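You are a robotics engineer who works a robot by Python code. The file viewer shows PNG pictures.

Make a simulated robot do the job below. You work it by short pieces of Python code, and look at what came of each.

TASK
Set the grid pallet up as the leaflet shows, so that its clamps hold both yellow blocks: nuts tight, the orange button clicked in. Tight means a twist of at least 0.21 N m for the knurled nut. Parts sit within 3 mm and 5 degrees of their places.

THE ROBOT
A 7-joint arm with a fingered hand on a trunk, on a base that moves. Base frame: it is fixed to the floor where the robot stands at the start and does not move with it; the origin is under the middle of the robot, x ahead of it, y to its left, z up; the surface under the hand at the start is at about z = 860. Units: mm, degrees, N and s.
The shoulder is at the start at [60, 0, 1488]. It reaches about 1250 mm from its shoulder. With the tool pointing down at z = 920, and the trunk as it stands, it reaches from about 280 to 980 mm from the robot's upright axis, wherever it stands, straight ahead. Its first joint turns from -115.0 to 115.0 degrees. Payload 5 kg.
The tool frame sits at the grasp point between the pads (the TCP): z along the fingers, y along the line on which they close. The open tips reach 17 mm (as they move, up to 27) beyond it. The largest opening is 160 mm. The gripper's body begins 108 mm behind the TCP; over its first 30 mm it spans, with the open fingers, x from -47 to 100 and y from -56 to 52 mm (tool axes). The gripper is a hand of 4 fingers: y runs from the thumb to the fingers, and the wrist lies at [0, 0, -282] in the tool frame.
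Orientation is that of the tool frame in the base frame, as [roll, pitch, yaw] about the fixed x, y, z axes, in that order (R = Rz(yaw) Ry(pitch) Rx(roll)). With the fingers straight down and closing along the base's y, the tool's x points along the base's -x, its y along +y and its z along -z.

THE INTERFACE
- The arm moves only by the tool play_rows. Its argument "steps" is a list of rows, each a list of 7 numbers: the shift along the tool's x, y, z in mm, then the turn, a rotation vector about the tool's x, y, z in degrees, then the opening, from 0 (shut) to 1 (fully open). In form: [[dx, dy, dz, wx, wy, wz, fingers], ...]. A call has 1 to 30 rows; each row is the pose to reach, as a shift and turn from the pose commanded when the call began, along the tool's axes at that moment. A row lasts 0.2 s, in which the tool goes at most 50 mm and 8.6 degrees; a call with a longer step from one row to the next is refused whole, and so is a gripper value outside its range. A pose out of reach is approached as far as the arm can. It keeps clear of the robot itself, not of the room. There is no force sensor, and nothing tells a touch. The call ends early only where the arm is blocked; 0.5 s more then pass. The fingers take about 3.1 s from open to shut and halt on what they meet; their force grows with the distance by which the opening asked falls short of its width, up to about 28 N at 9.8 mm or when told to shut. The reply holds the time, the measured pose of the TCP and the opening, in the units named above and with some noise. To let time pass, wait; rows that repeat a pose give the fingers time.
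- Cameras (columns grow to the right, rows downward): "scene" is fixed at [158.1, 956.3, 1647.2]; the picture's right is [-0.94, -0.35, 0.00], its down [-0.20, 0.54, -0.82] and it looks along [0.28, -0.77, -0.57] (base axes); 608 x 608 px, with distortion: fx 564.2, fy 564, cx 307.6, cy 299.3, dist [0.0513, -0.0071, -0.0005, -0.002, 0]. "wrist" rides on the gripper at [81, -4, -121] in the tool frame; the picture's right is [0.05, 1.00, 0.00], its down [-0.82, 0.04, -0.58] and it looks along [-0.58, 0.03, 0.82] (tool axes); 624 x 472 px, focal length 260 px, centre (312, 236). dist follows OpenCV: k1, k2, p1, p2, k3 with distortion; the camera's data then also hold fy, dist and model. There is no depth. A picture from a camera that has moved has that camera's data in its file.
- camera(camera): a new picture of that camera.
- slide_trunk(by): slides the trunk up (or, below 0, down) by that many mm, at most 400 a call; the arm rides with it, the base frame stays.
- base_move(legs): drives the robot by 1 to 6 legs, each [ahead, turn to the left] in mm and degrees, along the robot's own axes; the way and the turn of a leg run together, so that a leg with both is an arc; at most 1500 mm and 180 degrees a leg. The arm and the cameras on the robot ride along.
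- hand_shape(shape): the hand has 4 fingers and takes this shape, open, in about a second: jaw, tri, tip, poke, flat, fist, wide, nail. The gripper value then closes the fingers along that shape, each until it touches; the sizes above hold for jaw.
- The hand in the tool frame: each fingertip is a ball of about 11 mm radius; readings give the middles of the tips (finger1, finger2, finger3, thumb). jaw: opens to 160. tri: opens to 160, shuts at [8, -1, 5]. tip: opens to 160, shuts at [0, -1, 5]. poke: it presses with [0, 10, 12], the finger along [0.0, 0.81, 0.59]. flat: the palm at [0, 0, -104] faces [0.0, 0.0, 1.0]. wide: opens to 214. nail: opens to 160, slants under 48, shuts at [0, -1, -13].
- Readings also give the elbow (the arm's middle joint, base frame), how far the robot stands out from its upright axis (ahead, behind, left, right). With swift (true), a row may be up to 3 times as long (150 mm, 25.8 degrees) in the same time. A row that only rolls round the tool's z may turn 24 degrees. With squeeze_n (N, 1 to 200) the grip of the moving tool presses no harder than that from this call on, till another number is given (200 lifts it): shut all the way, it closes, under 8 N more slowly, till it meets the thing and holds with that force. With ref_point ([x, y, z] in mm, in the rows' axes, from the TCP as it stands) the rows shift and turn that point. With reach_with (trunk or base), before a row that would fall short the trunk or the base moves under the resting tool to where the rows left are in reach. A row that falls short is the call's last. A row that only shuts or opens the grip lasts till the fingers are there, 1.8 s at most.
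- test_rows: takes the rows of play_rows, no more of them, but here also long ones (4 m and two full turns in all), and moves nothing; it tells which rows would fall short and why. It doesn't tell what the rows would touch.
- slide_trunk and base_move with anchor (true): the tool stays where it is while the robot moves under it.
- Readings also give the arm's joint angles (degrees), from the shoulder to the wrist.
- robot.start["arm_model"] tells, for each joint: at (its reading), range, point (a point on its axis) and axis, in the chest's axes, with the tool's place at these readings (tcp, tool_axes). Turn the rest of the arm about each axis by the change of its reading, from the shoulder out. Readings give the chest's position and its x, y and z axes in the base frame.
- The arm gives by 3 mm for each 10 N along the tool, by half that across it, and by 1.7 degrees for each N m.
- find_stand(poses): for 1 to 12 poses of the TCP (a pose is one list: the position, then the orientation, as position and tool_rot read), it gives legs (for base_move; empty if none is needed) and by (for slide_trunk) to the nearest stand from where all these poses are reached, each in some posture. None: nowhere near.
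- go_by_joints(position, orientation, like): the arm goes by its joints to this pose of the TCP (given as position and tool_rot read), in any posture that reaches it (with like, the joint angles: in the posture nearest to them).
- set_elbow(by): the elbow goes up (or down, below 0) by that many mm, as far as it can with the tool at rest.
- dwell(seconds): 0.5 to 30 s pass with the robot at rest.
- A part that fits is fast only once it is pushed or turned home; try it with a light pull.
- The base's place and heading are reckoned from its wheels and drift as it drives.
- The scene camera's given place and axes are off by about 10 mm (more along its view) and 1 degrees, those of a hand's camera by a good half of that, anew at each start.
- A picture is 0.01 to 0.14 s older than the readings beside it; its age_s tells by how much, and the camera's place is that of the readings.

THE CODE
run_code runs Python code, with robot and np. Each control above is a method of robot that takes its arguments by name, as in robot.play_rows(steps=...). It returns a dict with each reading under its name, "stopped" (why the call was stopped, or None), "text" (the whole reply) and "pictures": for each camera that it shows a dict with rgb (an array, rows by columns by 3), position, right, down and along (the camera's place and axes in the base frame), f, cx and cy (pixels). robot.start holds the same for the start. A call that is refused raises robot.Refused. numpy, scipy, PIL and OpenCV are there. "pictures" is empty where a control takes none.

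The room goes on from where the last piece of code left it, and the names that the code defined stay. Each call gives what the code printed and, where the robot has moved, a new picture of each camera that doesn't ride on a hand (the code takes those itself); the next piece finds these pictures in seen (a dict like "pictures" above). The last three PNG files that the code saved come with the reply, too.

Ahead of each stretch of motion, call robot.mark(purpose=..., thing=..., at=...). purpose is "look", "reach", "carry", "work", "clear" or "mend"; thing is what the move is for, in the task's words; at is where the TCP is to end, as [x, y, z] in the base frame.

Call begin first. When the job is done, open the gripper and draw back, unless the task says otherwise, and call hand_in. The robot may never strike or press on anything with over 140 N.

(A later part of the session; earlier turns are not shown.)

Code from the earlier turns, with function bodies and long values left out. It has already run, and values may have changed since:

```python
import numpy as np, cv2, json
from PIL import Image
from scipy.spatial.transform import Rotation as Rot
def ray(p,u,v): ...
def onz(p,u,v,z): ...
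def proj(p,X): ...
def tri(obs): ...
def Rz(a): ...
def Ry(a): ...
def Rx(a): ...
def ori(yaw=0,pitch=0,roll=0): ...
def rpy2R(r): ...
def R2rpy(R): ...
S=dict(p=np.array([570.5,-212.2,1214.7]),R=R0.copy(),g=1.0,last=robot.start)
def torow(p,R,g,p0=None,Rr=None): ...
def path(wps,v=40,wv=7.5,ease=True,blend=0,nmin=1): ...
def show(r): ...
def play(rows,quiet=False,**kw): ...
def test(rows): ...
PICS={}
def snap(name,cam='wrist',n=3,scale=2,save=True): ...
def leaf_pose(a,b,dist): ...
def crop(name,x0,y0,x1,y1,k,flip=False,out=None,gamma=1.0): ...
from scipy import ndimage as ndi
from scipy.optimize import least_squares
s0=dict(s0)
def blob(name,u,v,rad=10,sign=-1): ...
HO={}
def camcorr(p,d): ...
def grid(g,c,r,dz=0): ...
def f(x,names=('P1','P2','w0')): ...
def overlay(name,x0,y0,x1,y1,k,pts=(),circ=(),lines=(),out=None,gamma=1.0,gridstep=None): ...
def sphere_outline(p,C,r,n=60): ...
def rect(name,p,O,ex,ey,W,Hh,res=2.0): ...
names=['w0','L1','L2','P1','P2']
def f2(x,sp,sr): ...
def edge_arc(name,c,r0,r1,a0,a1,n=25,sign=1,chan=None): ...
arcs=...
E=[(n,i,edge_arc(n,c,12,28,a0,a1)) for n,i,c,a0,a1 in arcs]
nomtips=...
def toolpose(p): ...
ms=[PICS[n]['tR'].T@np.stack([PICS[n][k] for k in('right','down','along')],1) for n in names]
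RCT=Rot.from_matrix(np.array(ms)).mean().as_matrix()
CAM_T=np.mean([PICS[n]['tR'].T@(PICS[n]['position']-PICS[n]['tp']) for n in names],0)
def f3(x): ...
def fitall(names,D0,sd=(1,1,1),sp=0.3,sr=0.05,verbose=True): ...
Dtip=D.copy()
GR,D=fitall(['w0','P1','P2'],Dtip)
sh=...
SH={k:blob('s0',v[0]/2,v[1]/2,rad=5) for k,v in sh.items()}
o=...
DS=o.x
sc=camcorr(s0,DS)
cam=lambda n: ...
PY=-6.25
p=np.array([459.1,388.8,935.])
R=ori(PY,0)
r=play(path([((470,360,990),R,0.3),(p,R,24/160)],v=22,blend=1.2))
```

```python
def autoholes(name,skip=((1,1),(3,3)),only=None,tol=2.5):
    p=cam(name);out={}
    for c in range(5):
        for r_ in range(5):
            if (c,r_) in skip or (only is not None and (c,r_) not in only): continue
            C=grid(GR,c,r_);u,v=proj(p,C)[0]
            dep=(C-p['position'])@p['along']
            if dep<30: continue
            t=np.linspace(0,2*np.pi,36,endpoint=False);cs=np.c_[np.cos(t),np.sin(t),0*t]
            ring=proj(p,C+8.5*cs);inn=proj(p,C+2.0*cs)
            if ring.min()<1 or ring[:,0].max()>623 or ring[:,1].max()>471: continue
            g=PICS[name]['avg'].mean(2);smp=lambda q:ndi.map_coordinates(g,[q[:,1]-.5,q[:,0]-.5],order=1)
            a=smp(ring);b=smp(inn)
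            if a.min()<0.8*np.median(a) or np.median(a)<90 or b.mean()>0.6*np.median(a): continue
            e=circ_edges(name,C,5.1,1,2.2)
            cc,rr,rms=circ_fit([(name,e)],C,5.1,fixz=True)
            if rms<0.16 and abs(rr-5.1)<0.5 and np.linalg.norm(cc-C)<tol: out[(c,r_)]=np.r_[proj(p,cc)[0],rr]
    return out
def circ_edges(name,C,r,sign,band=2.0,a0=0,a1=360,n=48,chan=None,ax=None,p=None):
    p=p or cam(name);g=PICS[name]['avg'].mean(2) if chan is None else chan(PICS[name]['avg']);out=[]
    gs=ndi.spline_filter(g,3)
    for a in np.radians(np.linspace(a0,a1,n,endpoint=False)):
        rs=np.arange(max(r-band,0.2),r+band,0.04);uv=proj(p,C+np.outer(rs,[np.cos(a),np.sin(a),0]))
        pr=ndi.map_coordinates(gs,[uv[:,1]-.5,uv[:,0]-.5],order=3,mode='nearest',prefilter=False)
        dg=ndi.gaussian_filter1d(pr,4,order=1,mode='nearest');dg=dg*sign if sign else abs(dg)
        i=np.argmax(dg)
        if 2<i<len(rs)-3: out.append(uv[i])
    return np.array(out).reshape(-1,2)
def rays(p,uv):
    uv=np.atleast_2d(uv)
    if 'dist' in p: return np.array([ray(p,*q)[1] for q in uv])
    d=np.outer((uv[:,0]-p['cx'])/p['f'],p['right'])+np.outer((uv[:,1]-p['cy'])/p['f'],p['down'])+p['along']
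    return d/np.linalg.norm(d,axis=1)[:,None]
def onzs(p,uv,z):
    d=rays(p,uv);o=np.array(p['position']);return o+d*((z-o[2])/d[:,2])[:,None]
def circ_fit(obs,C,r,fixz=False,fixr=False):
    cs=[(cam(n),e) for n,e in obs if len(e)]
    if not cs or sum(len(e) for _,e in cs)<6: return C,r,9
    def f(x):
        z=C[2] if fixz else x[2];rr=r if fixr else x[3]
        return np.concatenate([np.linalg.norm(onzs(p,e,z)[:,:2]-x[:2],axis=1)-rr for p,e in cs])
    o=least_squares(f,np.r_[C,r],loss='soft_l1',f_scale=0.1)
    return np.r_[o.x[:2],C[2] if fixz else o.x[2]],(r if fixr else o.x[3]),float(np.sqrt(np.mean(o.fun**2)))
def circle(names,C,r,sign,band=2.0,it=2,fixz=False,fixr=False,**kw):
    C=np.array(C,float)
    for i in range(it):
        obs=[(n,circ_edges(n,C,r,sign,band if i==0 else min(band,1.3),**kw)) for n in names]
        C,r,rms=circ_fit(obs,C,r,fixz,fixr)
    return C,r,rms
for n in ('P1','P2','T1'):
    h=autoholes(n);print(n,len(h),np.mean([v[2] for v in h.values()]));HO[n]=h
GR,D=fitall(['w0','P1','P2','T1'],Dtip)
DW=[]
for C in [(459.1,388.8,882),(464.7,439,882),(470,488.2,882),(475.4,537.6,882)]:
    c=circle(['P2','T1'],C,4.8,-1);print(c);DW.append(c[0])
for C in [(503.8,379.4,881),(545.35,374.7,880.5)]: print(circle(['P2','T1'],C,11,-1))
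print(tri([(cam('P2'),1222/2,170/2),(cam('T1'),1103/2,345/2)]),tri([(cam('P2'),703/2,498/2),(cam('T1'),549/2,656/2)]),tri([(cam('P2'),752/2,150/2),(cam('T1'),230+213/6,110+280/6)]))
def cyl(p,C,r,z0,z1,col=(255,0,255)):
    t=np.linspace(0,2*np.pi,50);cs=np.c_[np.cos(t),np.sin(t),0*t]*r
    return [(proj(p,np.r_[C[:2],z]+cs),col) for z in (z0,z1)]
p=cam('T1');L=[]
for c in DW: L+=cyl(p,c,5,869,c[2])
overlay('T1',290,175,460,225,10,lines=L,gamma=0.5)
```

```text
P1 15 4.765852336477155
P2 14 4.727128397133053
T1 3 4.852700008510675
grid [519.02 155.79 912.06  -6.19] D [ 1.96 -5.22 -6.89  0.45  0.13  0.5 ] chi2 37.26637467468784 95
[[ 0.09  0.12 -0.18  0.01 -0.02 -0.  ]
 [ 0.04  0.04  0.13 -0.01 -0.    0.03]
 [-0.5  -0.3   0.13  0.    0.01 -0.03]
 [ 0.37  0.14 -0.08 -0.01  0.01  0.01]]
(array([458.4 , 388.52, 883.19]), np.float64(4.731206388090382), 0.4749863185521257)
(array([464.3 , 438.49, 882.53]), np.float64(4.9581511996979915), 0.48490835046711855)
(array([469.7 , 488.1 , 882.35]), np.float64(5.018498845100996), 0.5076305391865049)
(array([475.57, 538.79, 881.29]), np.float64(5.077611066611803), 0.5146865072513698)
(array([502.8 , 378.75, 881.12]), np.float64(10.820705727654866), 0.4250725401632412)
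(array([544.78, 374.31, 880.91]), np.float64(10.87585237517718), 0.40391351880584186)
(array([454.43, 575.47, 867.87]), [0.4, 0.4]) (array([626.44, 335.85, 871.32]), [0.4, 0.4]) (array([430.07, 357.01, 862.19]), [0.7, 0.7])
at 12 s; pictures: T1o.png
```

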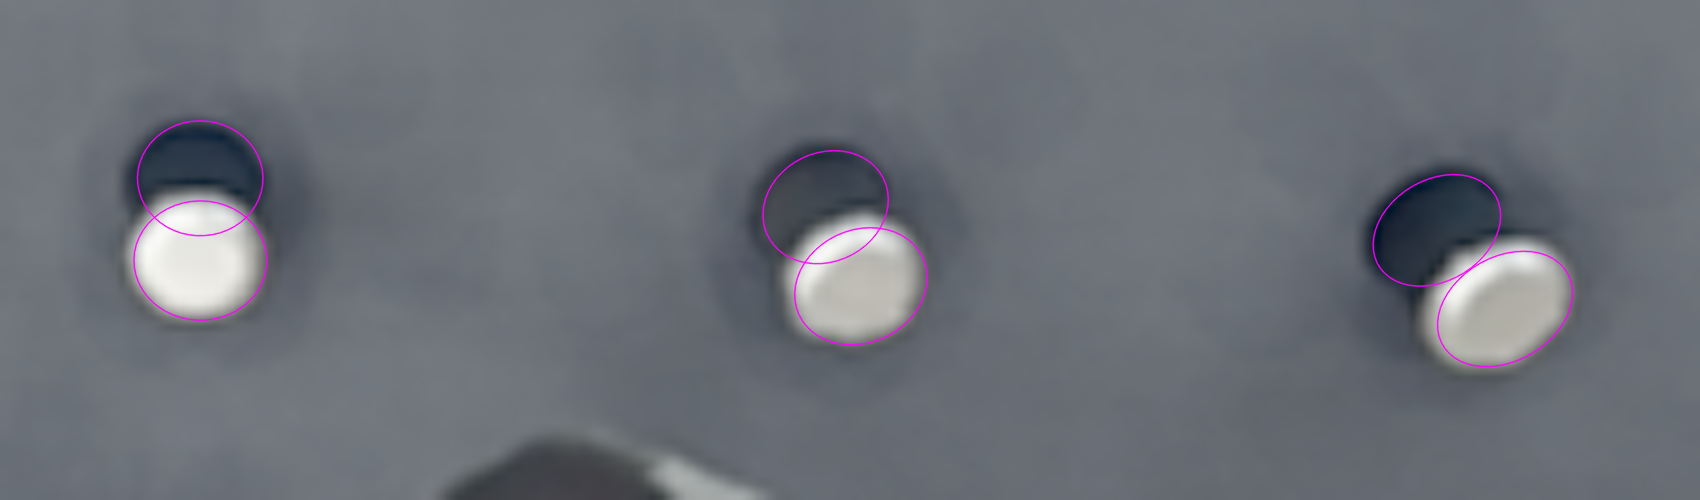

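```python
def cam(n):
    p=PICS[n]
    if 'dist' in p: return camcorr(p,DS)
    return camcorr(p,D+p.get('e',np.zeros(6)))
def fitall(names,D0,sd=(1,1,1),sp=0.4,sr=0.04,verbose=True):
    N=len(names)
    def f(x):
        g=np.r_[x[:4],40];d=x[4:10];e=x[10:].reshape(N,6)
        res=[np.concatenate([proj(camcorr(PICS[n],d+e[i]),np.array([grid(g,*k) for k in HO[n]])).ravel()-np.array([v[:2] for v in HO[n].values()]).ravel()])/0.08 for i,n in enumerate(names)]
        return np.concatenate(res+[(d[:3]-D0[:3])/np.array(sd),e[:,:3].ravel()/sp,e[:,3:].ravel()/sr])
    o=least_squares(f,np.r_[520,156,912,-6.3,D0,np.zeros(6*N)],loss='soft_l1',f_scale=2)
    for i,n in enumerate(names): PICS[n]['e']=o.x[10:].reshape(N,6)[i]
    if verbose: print('grid',o.x[:4],'D',o.x[4:10],'chi2',2*o.cost,len(o.fun)-len(o.x));print(o.x[10:].reshape(N,6))
    return np.r_[o.x[:4],40],o.x[4:10]
def autoholes(name,skip=((1,1),(3,3)),only=None,tol=2.5,dbg=False):
    p=cam(name);out={};g=PICS[name]['avg'].mean(2)
    for c in range(5):
        for r_ in range(5):
            if (c,r_) in skip or (only is not None and (c,r_) not in only): continue
            C=grid(GR,c,r_);dep=(C-p['position'])@p['along']
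            if dep<30: continue
            t=np.linspace(0,2*np.pi,36,endpoint=False);cs=np.c_[np.cos(t),np.sin(t),0*t]
            ring=proj(p,C+8.5*cs);inn=proj(p,C+2.0*cs)
            if ring.min()<1 or ring[:,0].max()>623 or ring[:,1].max()>471: continue
            smp=lambda q:ndi.map_coordinates(g,[q[:,1]-.5,q[:,0]-.5],order=1)
            a=smp(ring);b=smp(inn)
            if a.min()<0.75*np.median(a) or np.median(a)<70 or b.mean()>0.6*np.median(a): continue
            cc,rr,rms=circle([name],C,4.8,1,2.2,fixz=True,n=32)
            if dbg: print((c,r_),cc-C,rr,rms)
            if rms<0.35 and abs(rr-4.75)<0.5 and np.linalg.norm(cc-C)<tol:
                u,v=proj(p,cc)[0];out[(c,r_)]=np.r_[u,v,rr]
    return out
for n in ('P1','P2','T1'):
    HO[n]=autoholes(n,dbg=n=='T1');print(n,len(HO[n]))
GR,D=fitall(['w0','P1','P2','T1'],Dtip)
for i,C in enumerate(DW):
    c=circle(['P2','T1'],C,5,-1);print(c);DW[i]=c[0]
for C in [(503.8,379.4,881),(545.35,374.7,880.5)]: print(circle(['P2','T1'],C,11,-1))
print(tri([(cam('P2'),1222/2,170/2),(cam('T1'),1103/2,345/2)]),tri([(cam('P2'),703/2,498/2),(cam('T1'),549/2,656/2)]))
p=cam('T1');L=[]
for c in DW: L+=cyl(p,c,5,869,c[2])
overlay('T1',290,175,460,225,10,lines=L,gamma=0.5)
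p=cam('P2');L=[]
for c in DW: L+=cyl(p,c,5,869,c[2])
overlay('P2',395,85,595,135,9,lines=L,gamma=0.5)
```

```text
P1 15
P2 17
(0, 0) [-0.23 -0.27  0.  ] 4.868471162619027 0.11380216085004688
(0, 1) [-0.23 -0.28  0.  ] 4.817671424571331 0.1320147337210789
(1, 0) [-0.1  -0.26  0.  ] 4.842052895580996 0.13468261630811448
(1, 2) [-0.14 -0.29  0.  ] 4.783443791255591 0.19109910441349312
(1, 3) [-0.12 -0.23  0.  ] 4.5985057362824 0.23796241711536453
(2, 3) [ 0.02 -0.36  0.  ] 4.708728600577597 0.2214926964871571
(2, 4) [ 0.08 -0.45  0.  ] 4.705986784288941 0.2722692535042213
(3, 4) [-0.03 -0.41  0.  ] 4.7697622823040975 0.2694025816741586
T1 8
grid [518.87 155.81 912.02  -6.18] D [ 1.95 -5.27 -6.93  0.47  0.14  0.51] chi2 39.55355431781316 111
[[ 0.11  0.11 -0.15  0.   -0.02 -0.01]
 [ 0.04  0.03  0.15 -0.   -0.01  0.02]
 [-0.56 -0.37  0.05 -0.02  0.02 -0.03]
 [ 0.33  0.22 -0.04  0.02  0.    0.03]]
(array([458.68, 388.65, 882.1 ]), np.float64(4.820644434977335), 0.2528749473938359)
(array([464.13, 438.49, 882.3 ]), np.float64(5.005234911947804), 0.2006861668580973)
(array([469.3 , 487.77, 882.81]), np.float64(5.091970861761427), 0.14410773342738)
(array([474.82, 537.84, 882.45]), np.float64(5.192191697545183), 0.1866778408259971)
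(array([502.76, 378.7 , 880.8 ]), np.float64(10.831919403683903), 0.10764239102744899)
(array([544.57, 374.22, 880.76]), np.float64(10.895015847592475), 0.14213291045134413)
(array([453.74, 574.01, 869.32]), [0.1, 0.1]) (array([626.55, 335.82, 870.87]), [0.0, 0.0])
at 12 s; pictures: T1o.png, P2o.png
```

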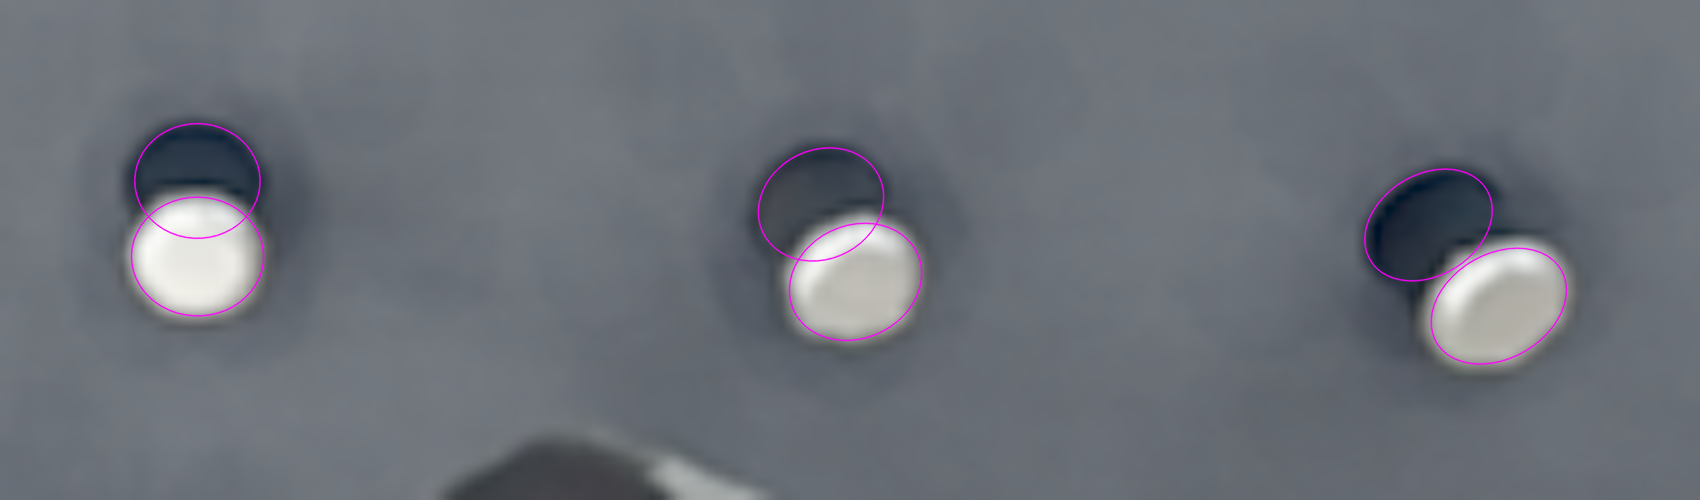

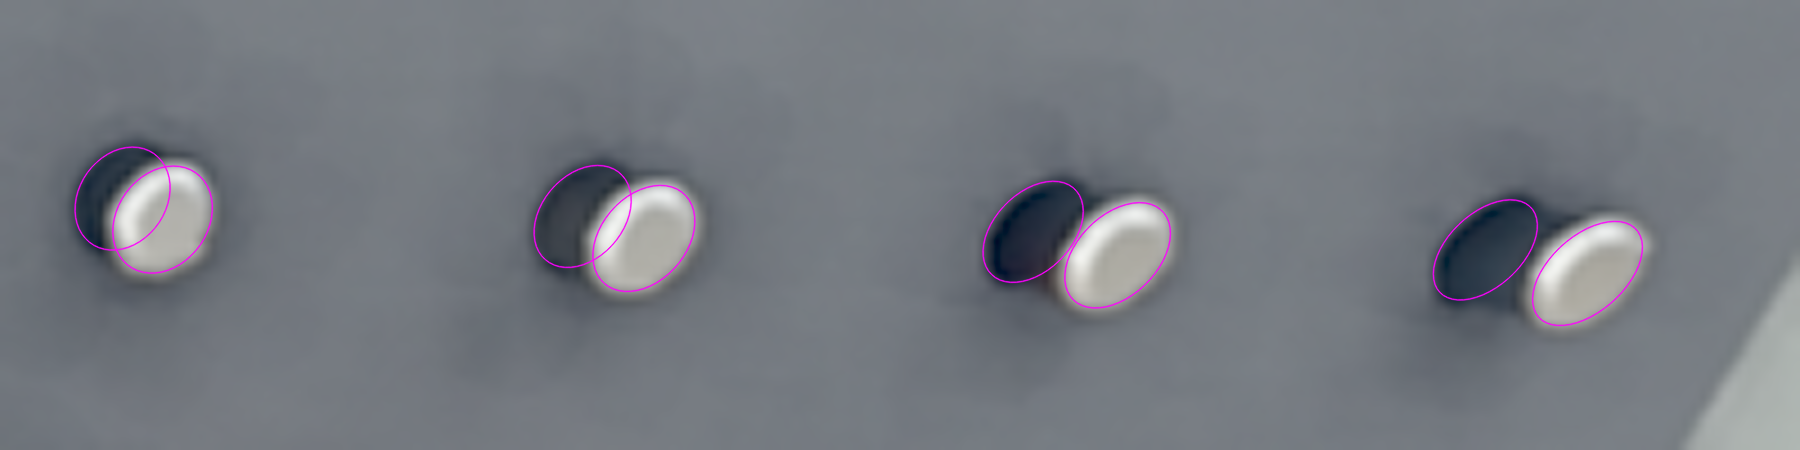

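```python
def tool(n):
    return toolpose(camcorr(PICS[n],PICS[n].get('e',np.zeros(6))))
def locate(n,only=None,verbose=True,sp=0.5,sr=0.04):
    PICS[n].pop('e',None)
    for it in range(2):
        h=autoholes(n,only=only);HO[n]=h
        if not h: print('no holes');break
        X=np.array([grid(GR,*k) for k in h]);U=np.array([v[:2] for v in h.values()])
        o=least_squares(lambda e:np.r_[(proj(camcorr(PICS[n],D+e),X)-U).ravel()/0.08,e[:3]/sp,e[3:]/sr],np.zeros(6),loss='soft_l1',f_scale=2)
        PICS[n]['e']=o.x
    tp,tR=tool(n)
    if verbose: print(n,'holes',len(h),'e',PICS[n].get('e'),'tool',tp,'off',tp-PICS[n]['cp'],'rot off',Rot.from_matrix(tR@PICS[n]['cR'].T).as_rotvec(degrees=True))
    return tp-PICS[n]['cp']
off=locate('T1')
tgt=np.array([458.7,388.65,889.0])
r=play(path([(tgt-off,ori(PY),22/160)],v=15));print(r['fingertips'])
snap('T2',n=4,save=False);off=locate('T2')
p=cam('T2');tp,tR=tool('T2')
overlay('T2',240,180,400,280,10,lines=cyl(p,DW[0],5,869.7,882.3)+[sphere_outline(p,tp+tR@np.array(r['fingertips'][i]),rr) for i,rr in((1,11),(3,13))],gamma=0.55,gridstep=10)
```

```text
T1 holes 8 e [ 0.35  0.23 -0.05  0.02  0.    0.03] tool [457.63 387.63 934.65] off [-1.47 -1.17 -0.35] rot off [-0.06 -0.12 -0.07]
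t 13.3 pos [459.2, 389.9, 891.0] rot [-180.0, 0.0, 173.5] open 22.7 q [-47.7, 69.0, -3.8, 106.9, 40.5, 5.4, -77.7]  
   cmd [460.17 389.82 889.35] err [-0.97  0.08  1.65] rot err [-0.    0.   -0.25]
[[30.2, 124.5, -15.6], [-0.7, 20.8, 6.1], [-29.8, 124.0, -14.8], [-0.5, -23.4, 3.9]]
T2 holes 6 e [-0.21 -0.32 -0.92  0.   -0.01 -0.01] tool [459.34 389.59 889.79] off [-0.83 -0.23  0.44] rot off [-0.13 -0.07 -0.13]
at 13 s; pictures: scene, T2o.png
```

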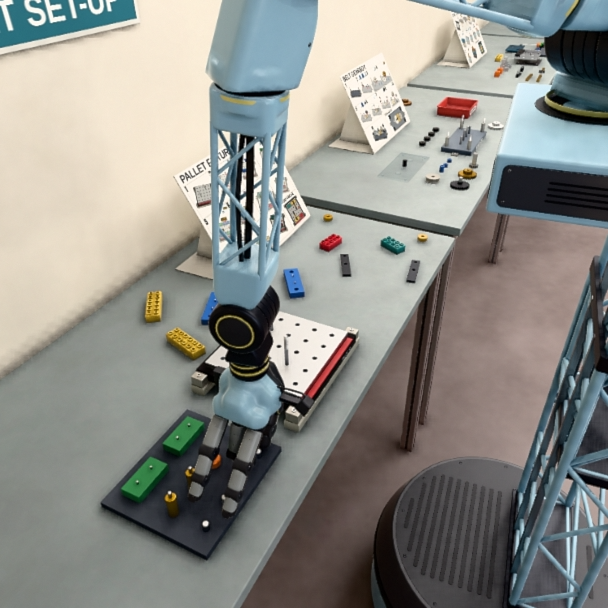

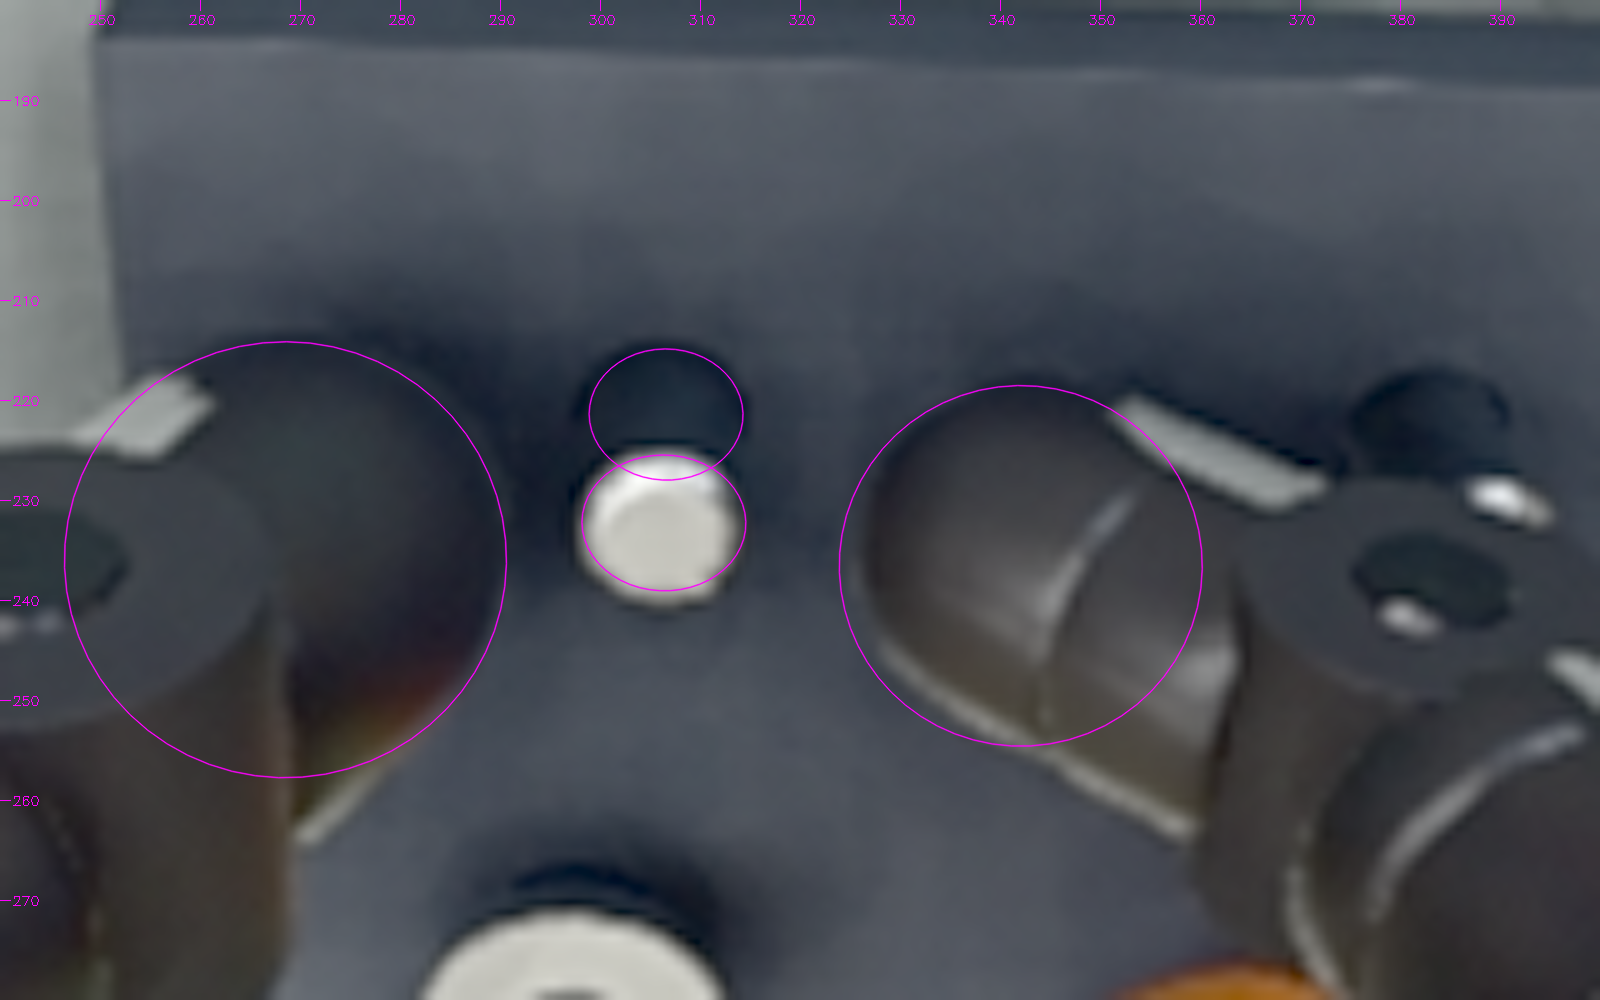

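```python
tgt=np.array([458.4,388.65,886.4])
r=play([(tgt-off,ori(PY),22/160)])
r=play([(tgt-off,ori(PY),0)],squeeze_n=10);print(r['fingertips'])
snap('T3',n=4,save=False);off=locate('T3')
p=cam('T3');tp,tR=tool('T3')
overlay('T3',240,180,400,280,10,lines=cyl(p,DW[0],5,869.7,882.3)+[sphere_outline(p,tp+tR@np.array(r['fingertips'][i]),rr) for i,rr in((1,11),(3,13))],gamma=0.55,gridstep=10)
```

```text
t 14.0 pos [459.3, 389.8, 890.2] rot [-179.8, 0.2, 173.7] open 23.1 q [-48.0, 69.0, -4.1, 106.9, 40.5, 5.5, -77.5]  
   cmd [459.23 388.88 885.96] err [0.07 0.92 4.24] rot err [-0.22 -0.18 -0.05]
t 14.7 pos [459.5, 387.1, 891.1] rot [-179.8, 0.3, 173.6] open 12.8 q [-48.1, 69.0, -4.2, 107.0, 40.5, 5.6, -77.4]  
   cmd [459.23 388.88 885.96] err [ 0.27 -1.78  5.14] rot err [-0.23 -0.28 -0.15]
[[30.2, 124.5, -15.6], [0.2, 14.5, 6.1], [-29.8, 124.0, -14.8], [-0.5, -19.6, 3.6]]
T3 holes 6 e [-0.39 -1.17 -0.56  0.04  0.02  0.  ] tool [458.4  387.47 890.33] off [-0.83 -1.41  4.37] rot off [-0.48 -0.14 -0.15]
at 15 s; pictures: scene, T3o.png
```

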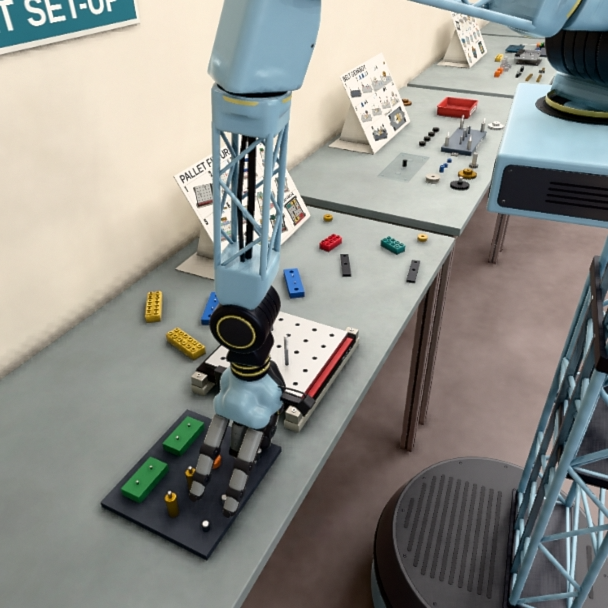

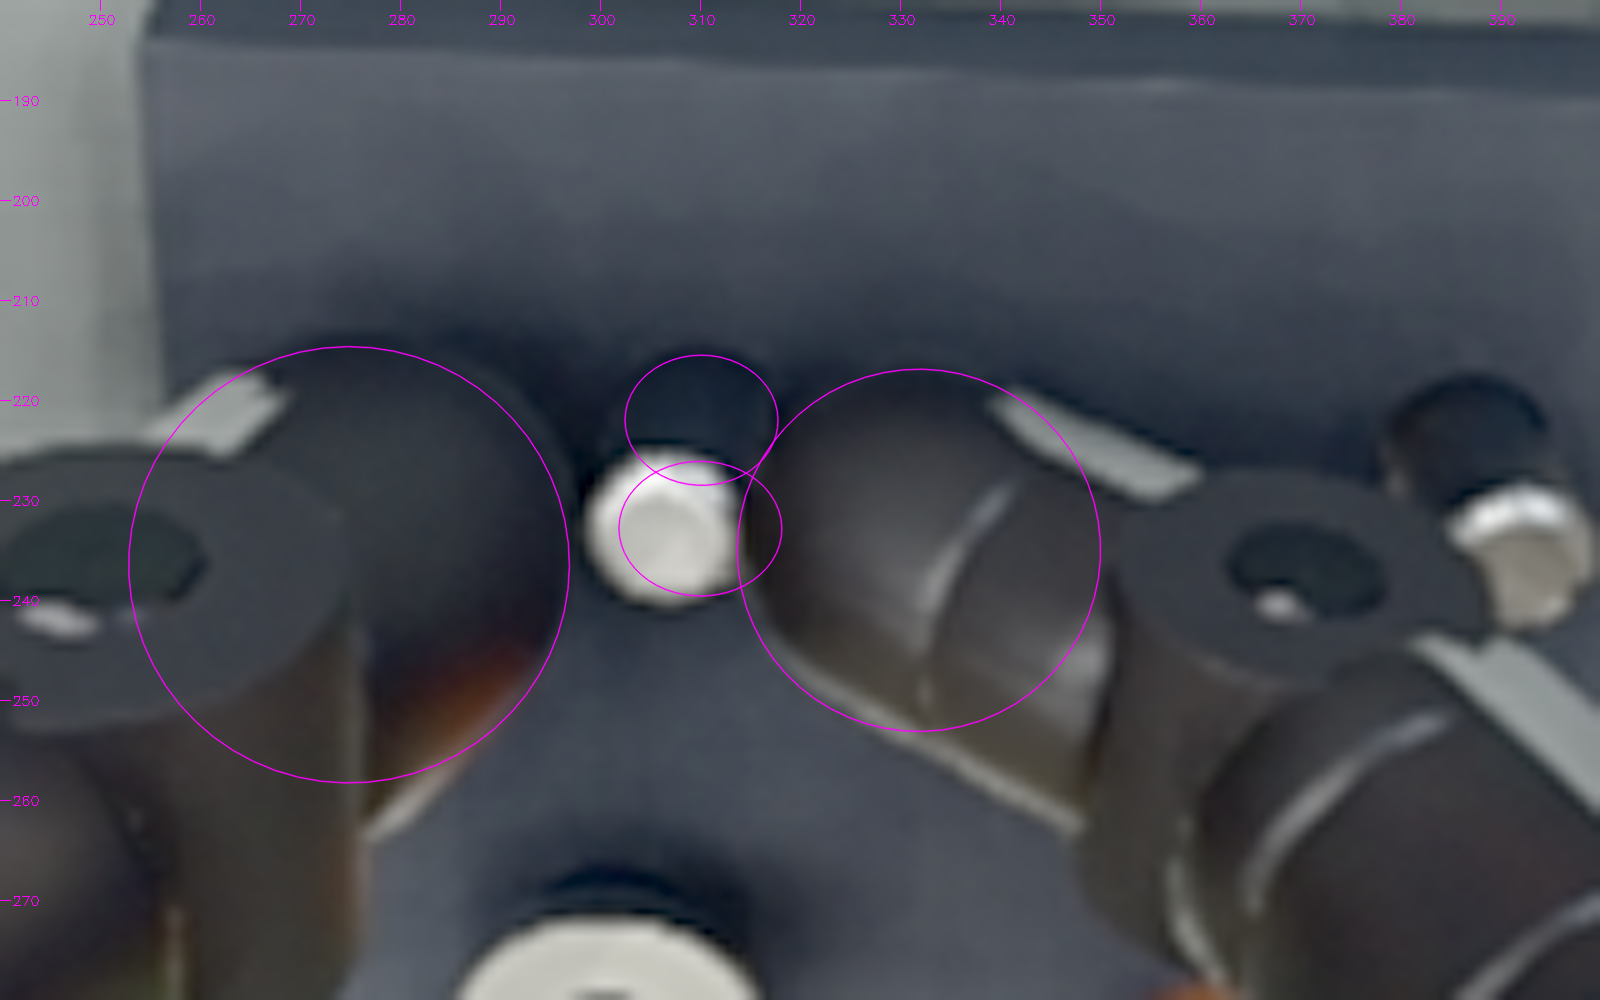

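```python
robot.mark(purpose='carry',thing='dowel',at=[448,244,935])
p0=S['p'].copy()
r=play([(p0+[0,0,5],ori(PY),0),(p0+[0,0,10],ori(PY),0)]);print(r['fingertips'])
snap('T4',n=4,save=False);off=locate('T4')
p=cam('T4');tp,tR=tool('T4')
overlay('T4',240,180,400,280,10,lines=cyl(p,DW[0],5,869.7,882.3)+[sphere_outline(p,tp+tR@np.array(r['fingertips'][i]),rr) for i,rr in((1,11),(3,13))],gamma=0.55,gridstep=10)
```

```text
t 15.8 pos [458.2, 389.3, 896.9] rot [180.0, 0.1, 173.7] open 6.5 q [-47.5, 68.3, -3.6, 107.7, 40.2, 5.2, -77.5]  
   cmd [459.23 388.88 895.96] err [-1.03  0.42  0.94] rot err [-0.01 -0.1  -0.05]
[[29.6, 112.3, -4.9], [0.3, 10.9, 6.3], [-30.2, 112.0, -4.7], [0.7, -16.7, 4.2]]
T4 holes 8 e [ 1.18 -1.18  0.02 -0.03 -0.03  0.02] tool [457.47 388.93 895.47] off [-1.75  0.05 -0.49] rot off [ 0.   -0.12 -0.08]
at 16 s; pictures: scene, T4o.png
```

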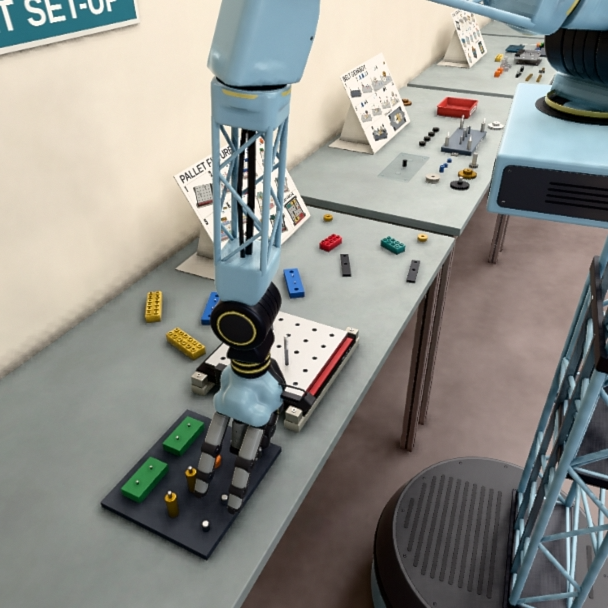

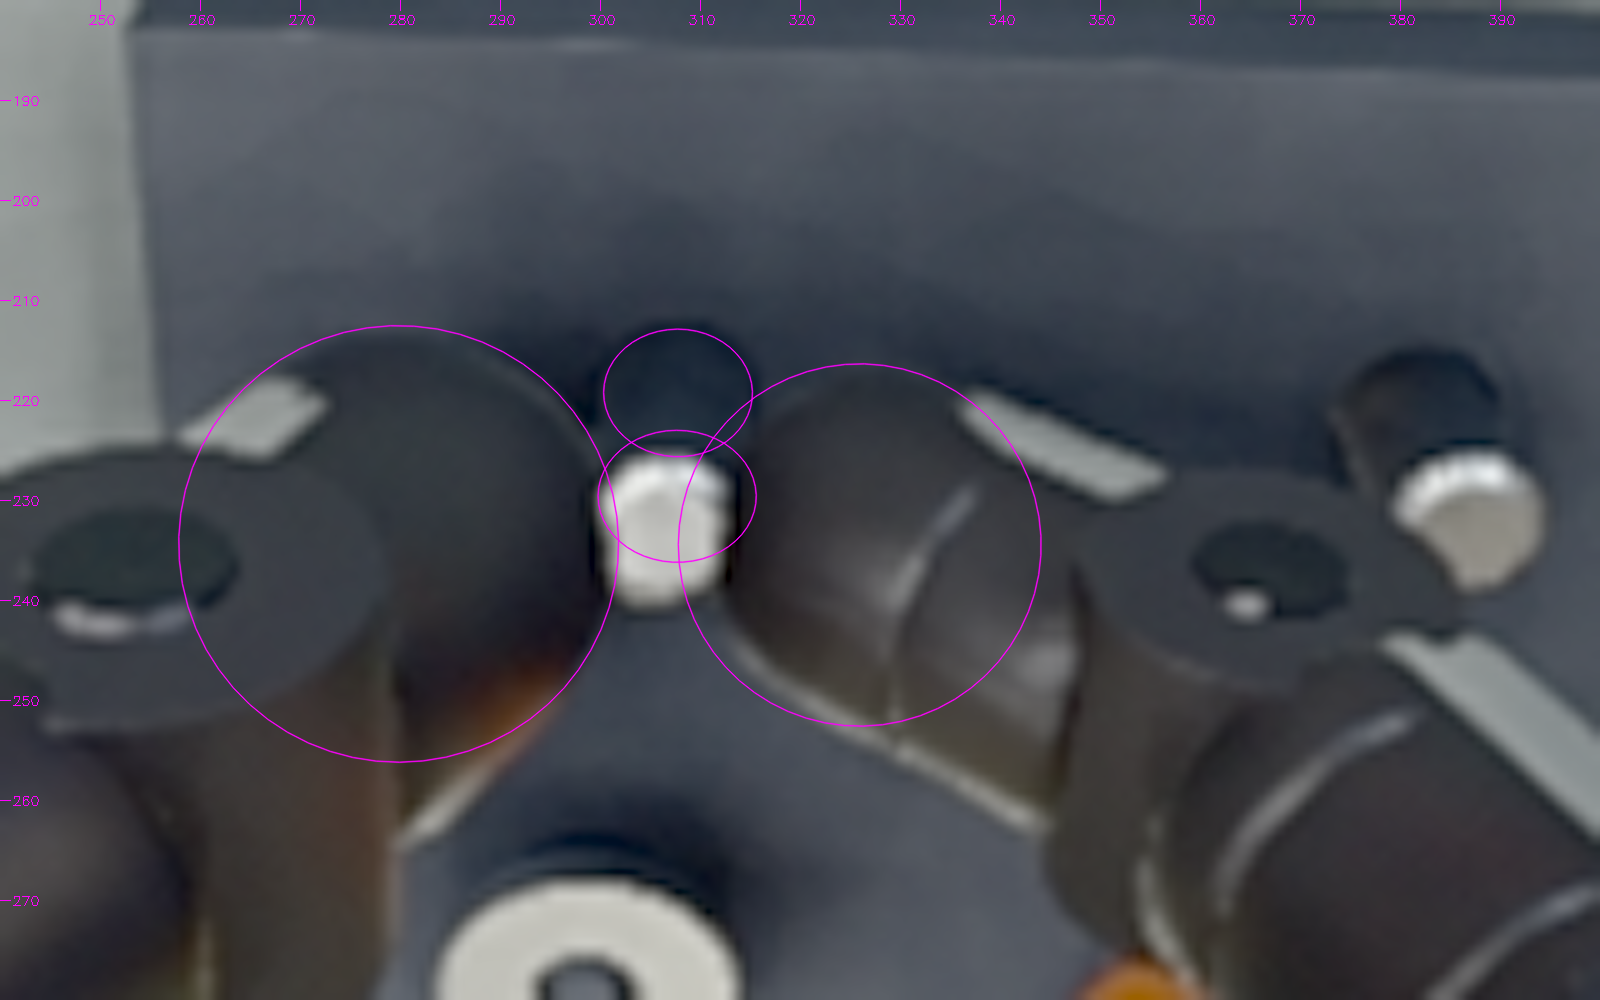

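```python
h=grid(GR,0,0);OFF=np.array([-1.3,-0.4,0.0])
p0=S['p'].copy()
rows=[(p0+[0,0,8],ori(PY),0),(p0+[0,0,18],ori(PY),0)]
sv=S['p'];S['p']=rows[-1][0]
rows+=path([(np.r_[p0[:2],962],ori(PY),0),(np.r_[h[:2]-OFF[:2]+[0,20],966],ori(PY),0),(np.r_[h[:2]-OFF[:2],954],ori(PY),0)],v=24,blend=0.9);S['p']=sv
r=play(rows);print(r['fingertips'])
snap('H1',n=4,save=False);off=locate('H1')
p=cam('H1');tp,tR=tool('H1')
overlay('H1',250,170,370,260,12,lines=cyl(p,h,5,912,912),gamma=0.7,gridstep=10)
```

```text
t 18.7 pos [446.9, 244.5, 953.5] rot [180.0, 0.1, 173.7] open 6.0 q [-28.3, 60.4, 3.9, 124.7, 32.4, -6.1, -85.7]  
   cmd [449.25 244.36 954.  ] err [-2.35  0.14 -0.5 ] rot err [-0.01 -0.1  -0.05]
[[29.7, 102.4, 0.7], [0.1, 11.6, 5.9], [-30.7, 102.6, 1.1], [0.7, -16.7, 4.2]]
H1 holes 12 e [-1.21  0.07  0.86 -0.03  0.06  0.03] tool [448.11 243.38 953.69] off [-1.15 -0.98 -0.31] rot off [ 0.05 -0.1  -0.08]
at 19 s; pictures: scene, H1o.png
```

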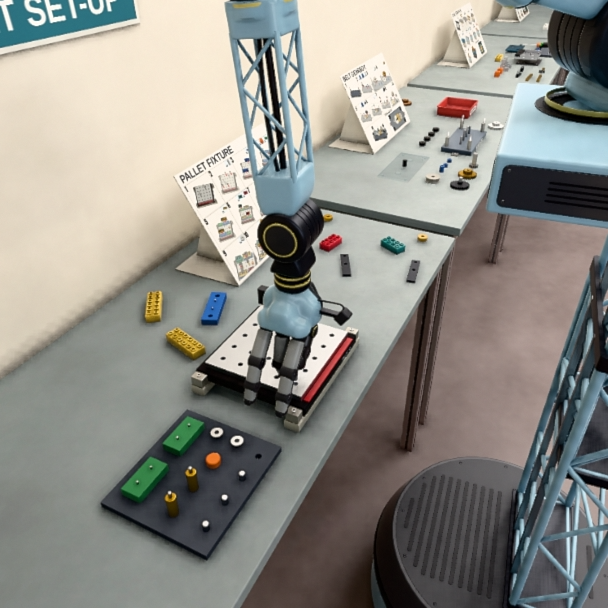

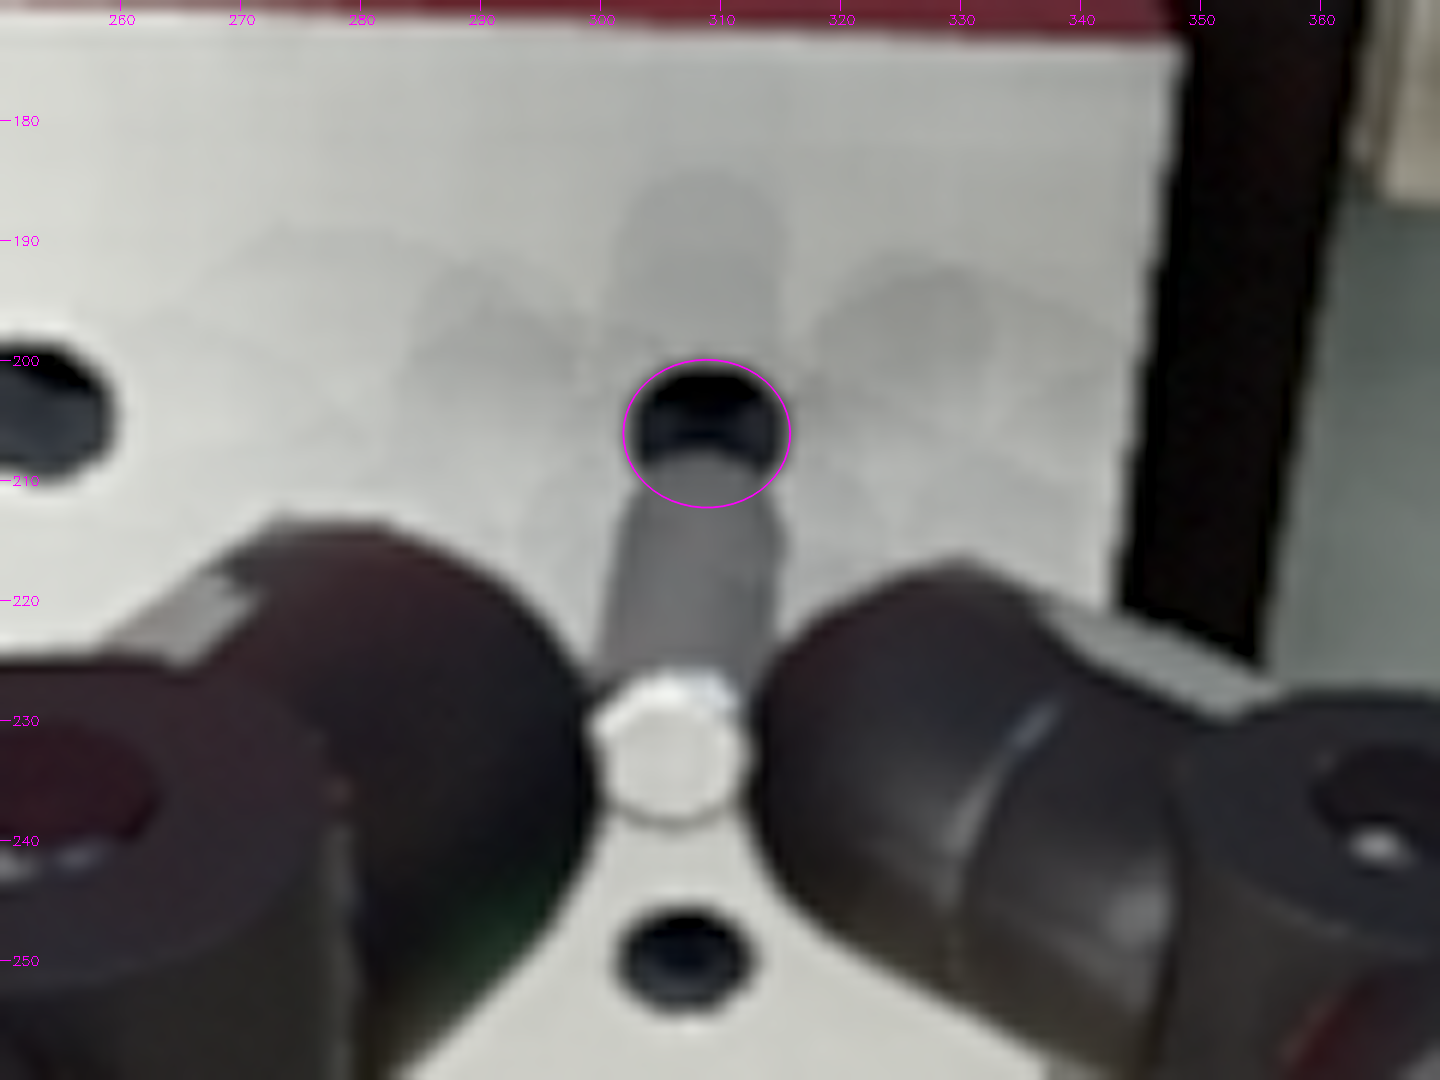

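```python
def rod(p,T,B,r=5,ch=1.2,col=(255,0,255)):
    T=np.array(T,float);B=np.array(B,float);a=(T-B)/np.linalg.norm(T-B);e1=np.cross([0,1,0],a);e1/=np.linalg.norm(e1);e2=np.cross(a,e1)
    t=np.linspace(0,2*np.pi,60);cs=np.outer(np.cos(t),e1)+np.outer(np.sin(t),e2)
    P=np.vstack([T+cs*(r-ch),T-a*ch+cs*r,B+a*ch+cs*r,B+cs*(r-ch)])
    uv=proj(p,P).astype(np.float32);hl=cv2.convexHull(uv)[:,0]
    return [(np.vstack([hl,hl[:1]]),col),(proj(p,T+cs*(r-ch)),col)]
mir=lambda X:np.r_[X[:2],2*GR[2]-X[2]]
T=onz(p,305.9,233.2,947.4);print(T,tR.T@(T-tp))
B=onz(p,308.4,213.6,923.4);print(B,tR.T@(B-tp),h)
overlay('H1',280,175,340,250,16,lines=rod(p,T,B)+rod(p,mir(T),mir(B),col=(0,255,0)),gamma=1.0,gridstep=10)
a=PICS['H1']['avg'][175:250,280:340].mean(2);a=np.clip((a-135)*4,0,255)
Image.fromarray(cv2.resize(a,None,fx=16,fy=16,interpolation=cv2.INTER_CUBIC).clip(0,255).astype(np.uint8)).save('c.png')
```

```text
[447.2  242.19 947.4 ] [ 0.78 -1.29  6.29]
[447.46 243.65 923.4 ] [ 0.72  0.17 30.29] [447.95 243.96 912.02]
at 19 s; pictures: H1o.png, c.png
```

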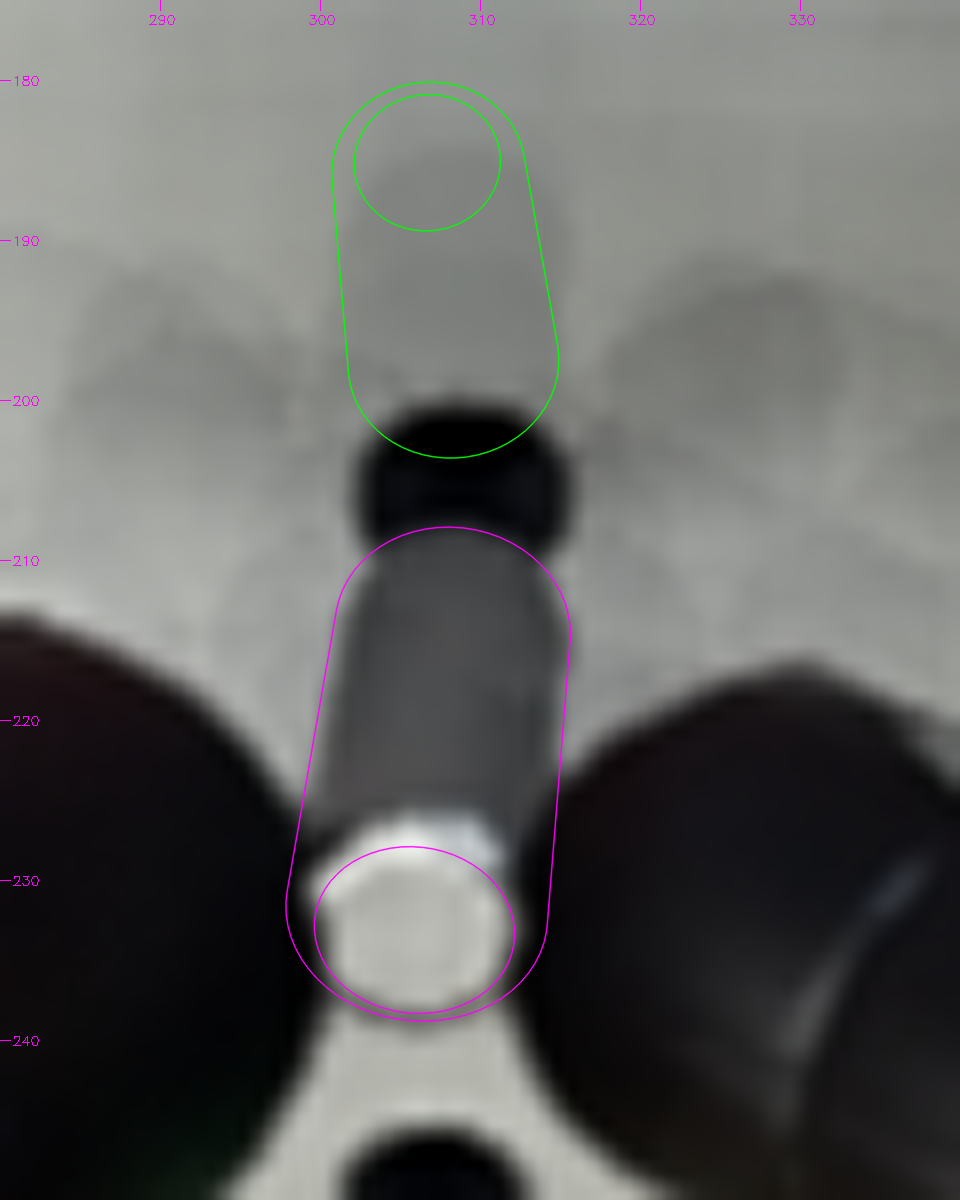

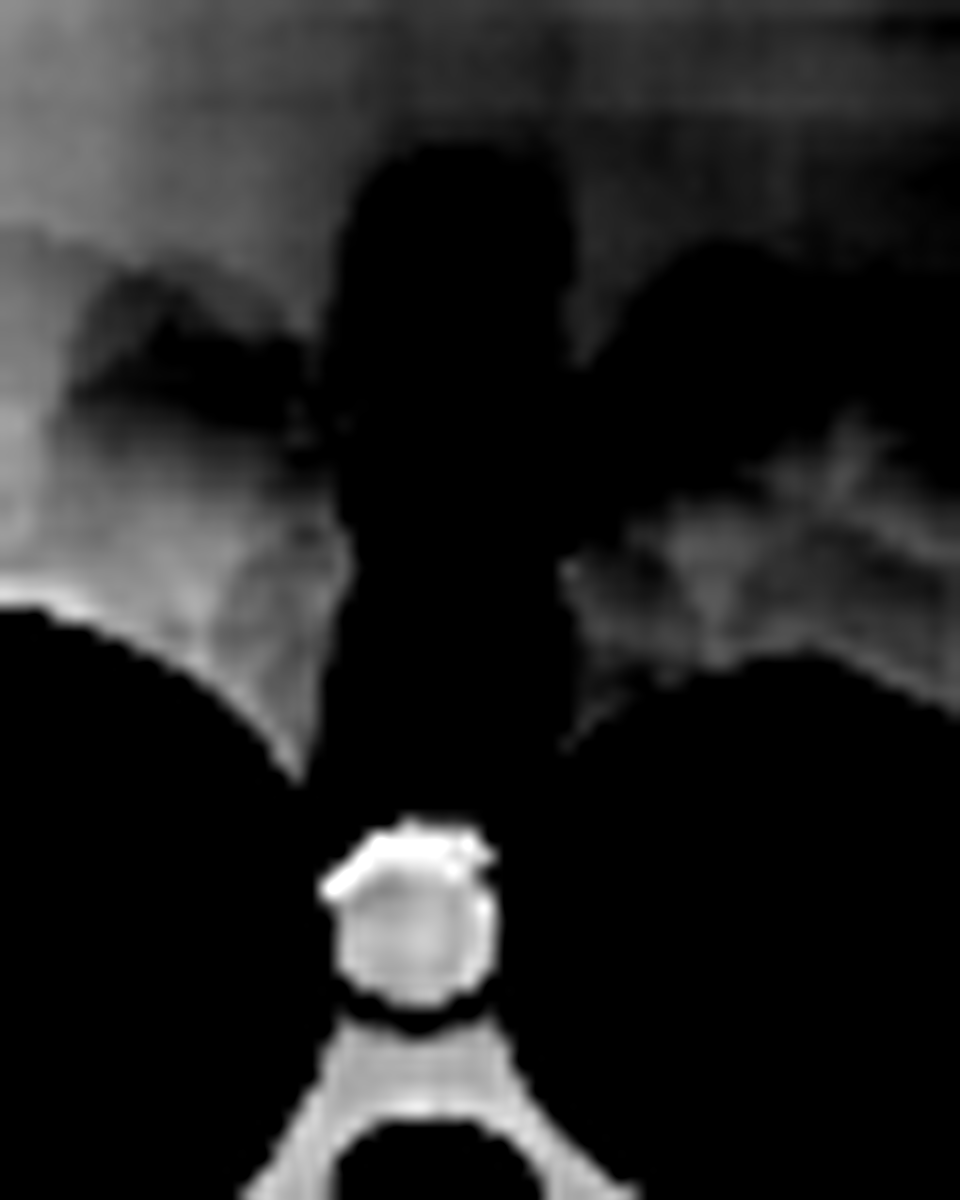

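```python
p0=S['p'].copy();dB=(h-B)*[1,1,0];dT=(h-T)*[1,1,0]
rows=[(p0+dB+[0,0,-6],ori(PY),0),(p0+dB+[0,0,-10.5],ori(PY),0),(p0+dB+[0,0,-13.5],ori(PY),0),(p0+(dB+dT)/2+[0,0,-16],ori(PY),0),(p0+dT+[0,0,-19],ori(PY),0),(p0+dT+[0,0,-21.5],ori(PY),0)]
r=play(rows);print(r['fingertips'])
snap('H2',n=4,save=False);off=locate('H2')
p=cam('H2');tp,tR=tool('H2')
overlay('H2',250,180,370,270,12,lines=rod(p,h+[0,0,14],h+[0,0,0],ch=1.2),gamma=0.7,gridstep=10)
```

```text
t 20.3 pos [449.7, 244.6, 932.8] rot [-179.9, 0.1, 173.7] open 6.0 q [-28.1, 63.0, 4.2, 122.9, 31.9, -7.0, -85.4]  
   cmd [450.01 246.12 932.5 ] err [-0.31 -1.52  0.3 ] rot err [-0.11 -0.09 -0.05]
[[29.7, 102.4, 0.7], [0.1, 11.6, 5.9], [-30.7, 102.6, 1.1], [0.7, -16.7, 4.2]]
H2 holes 13 e [-0.64  0.59 -0.54 -0.05 -0.01  0.02] tool [449.13 245.27 932.75] off [-0.88 -0.85  0.25] rot off [-0.01 -0.04 -0.11]
at 20 s; pictures: scene, H2o.png
```

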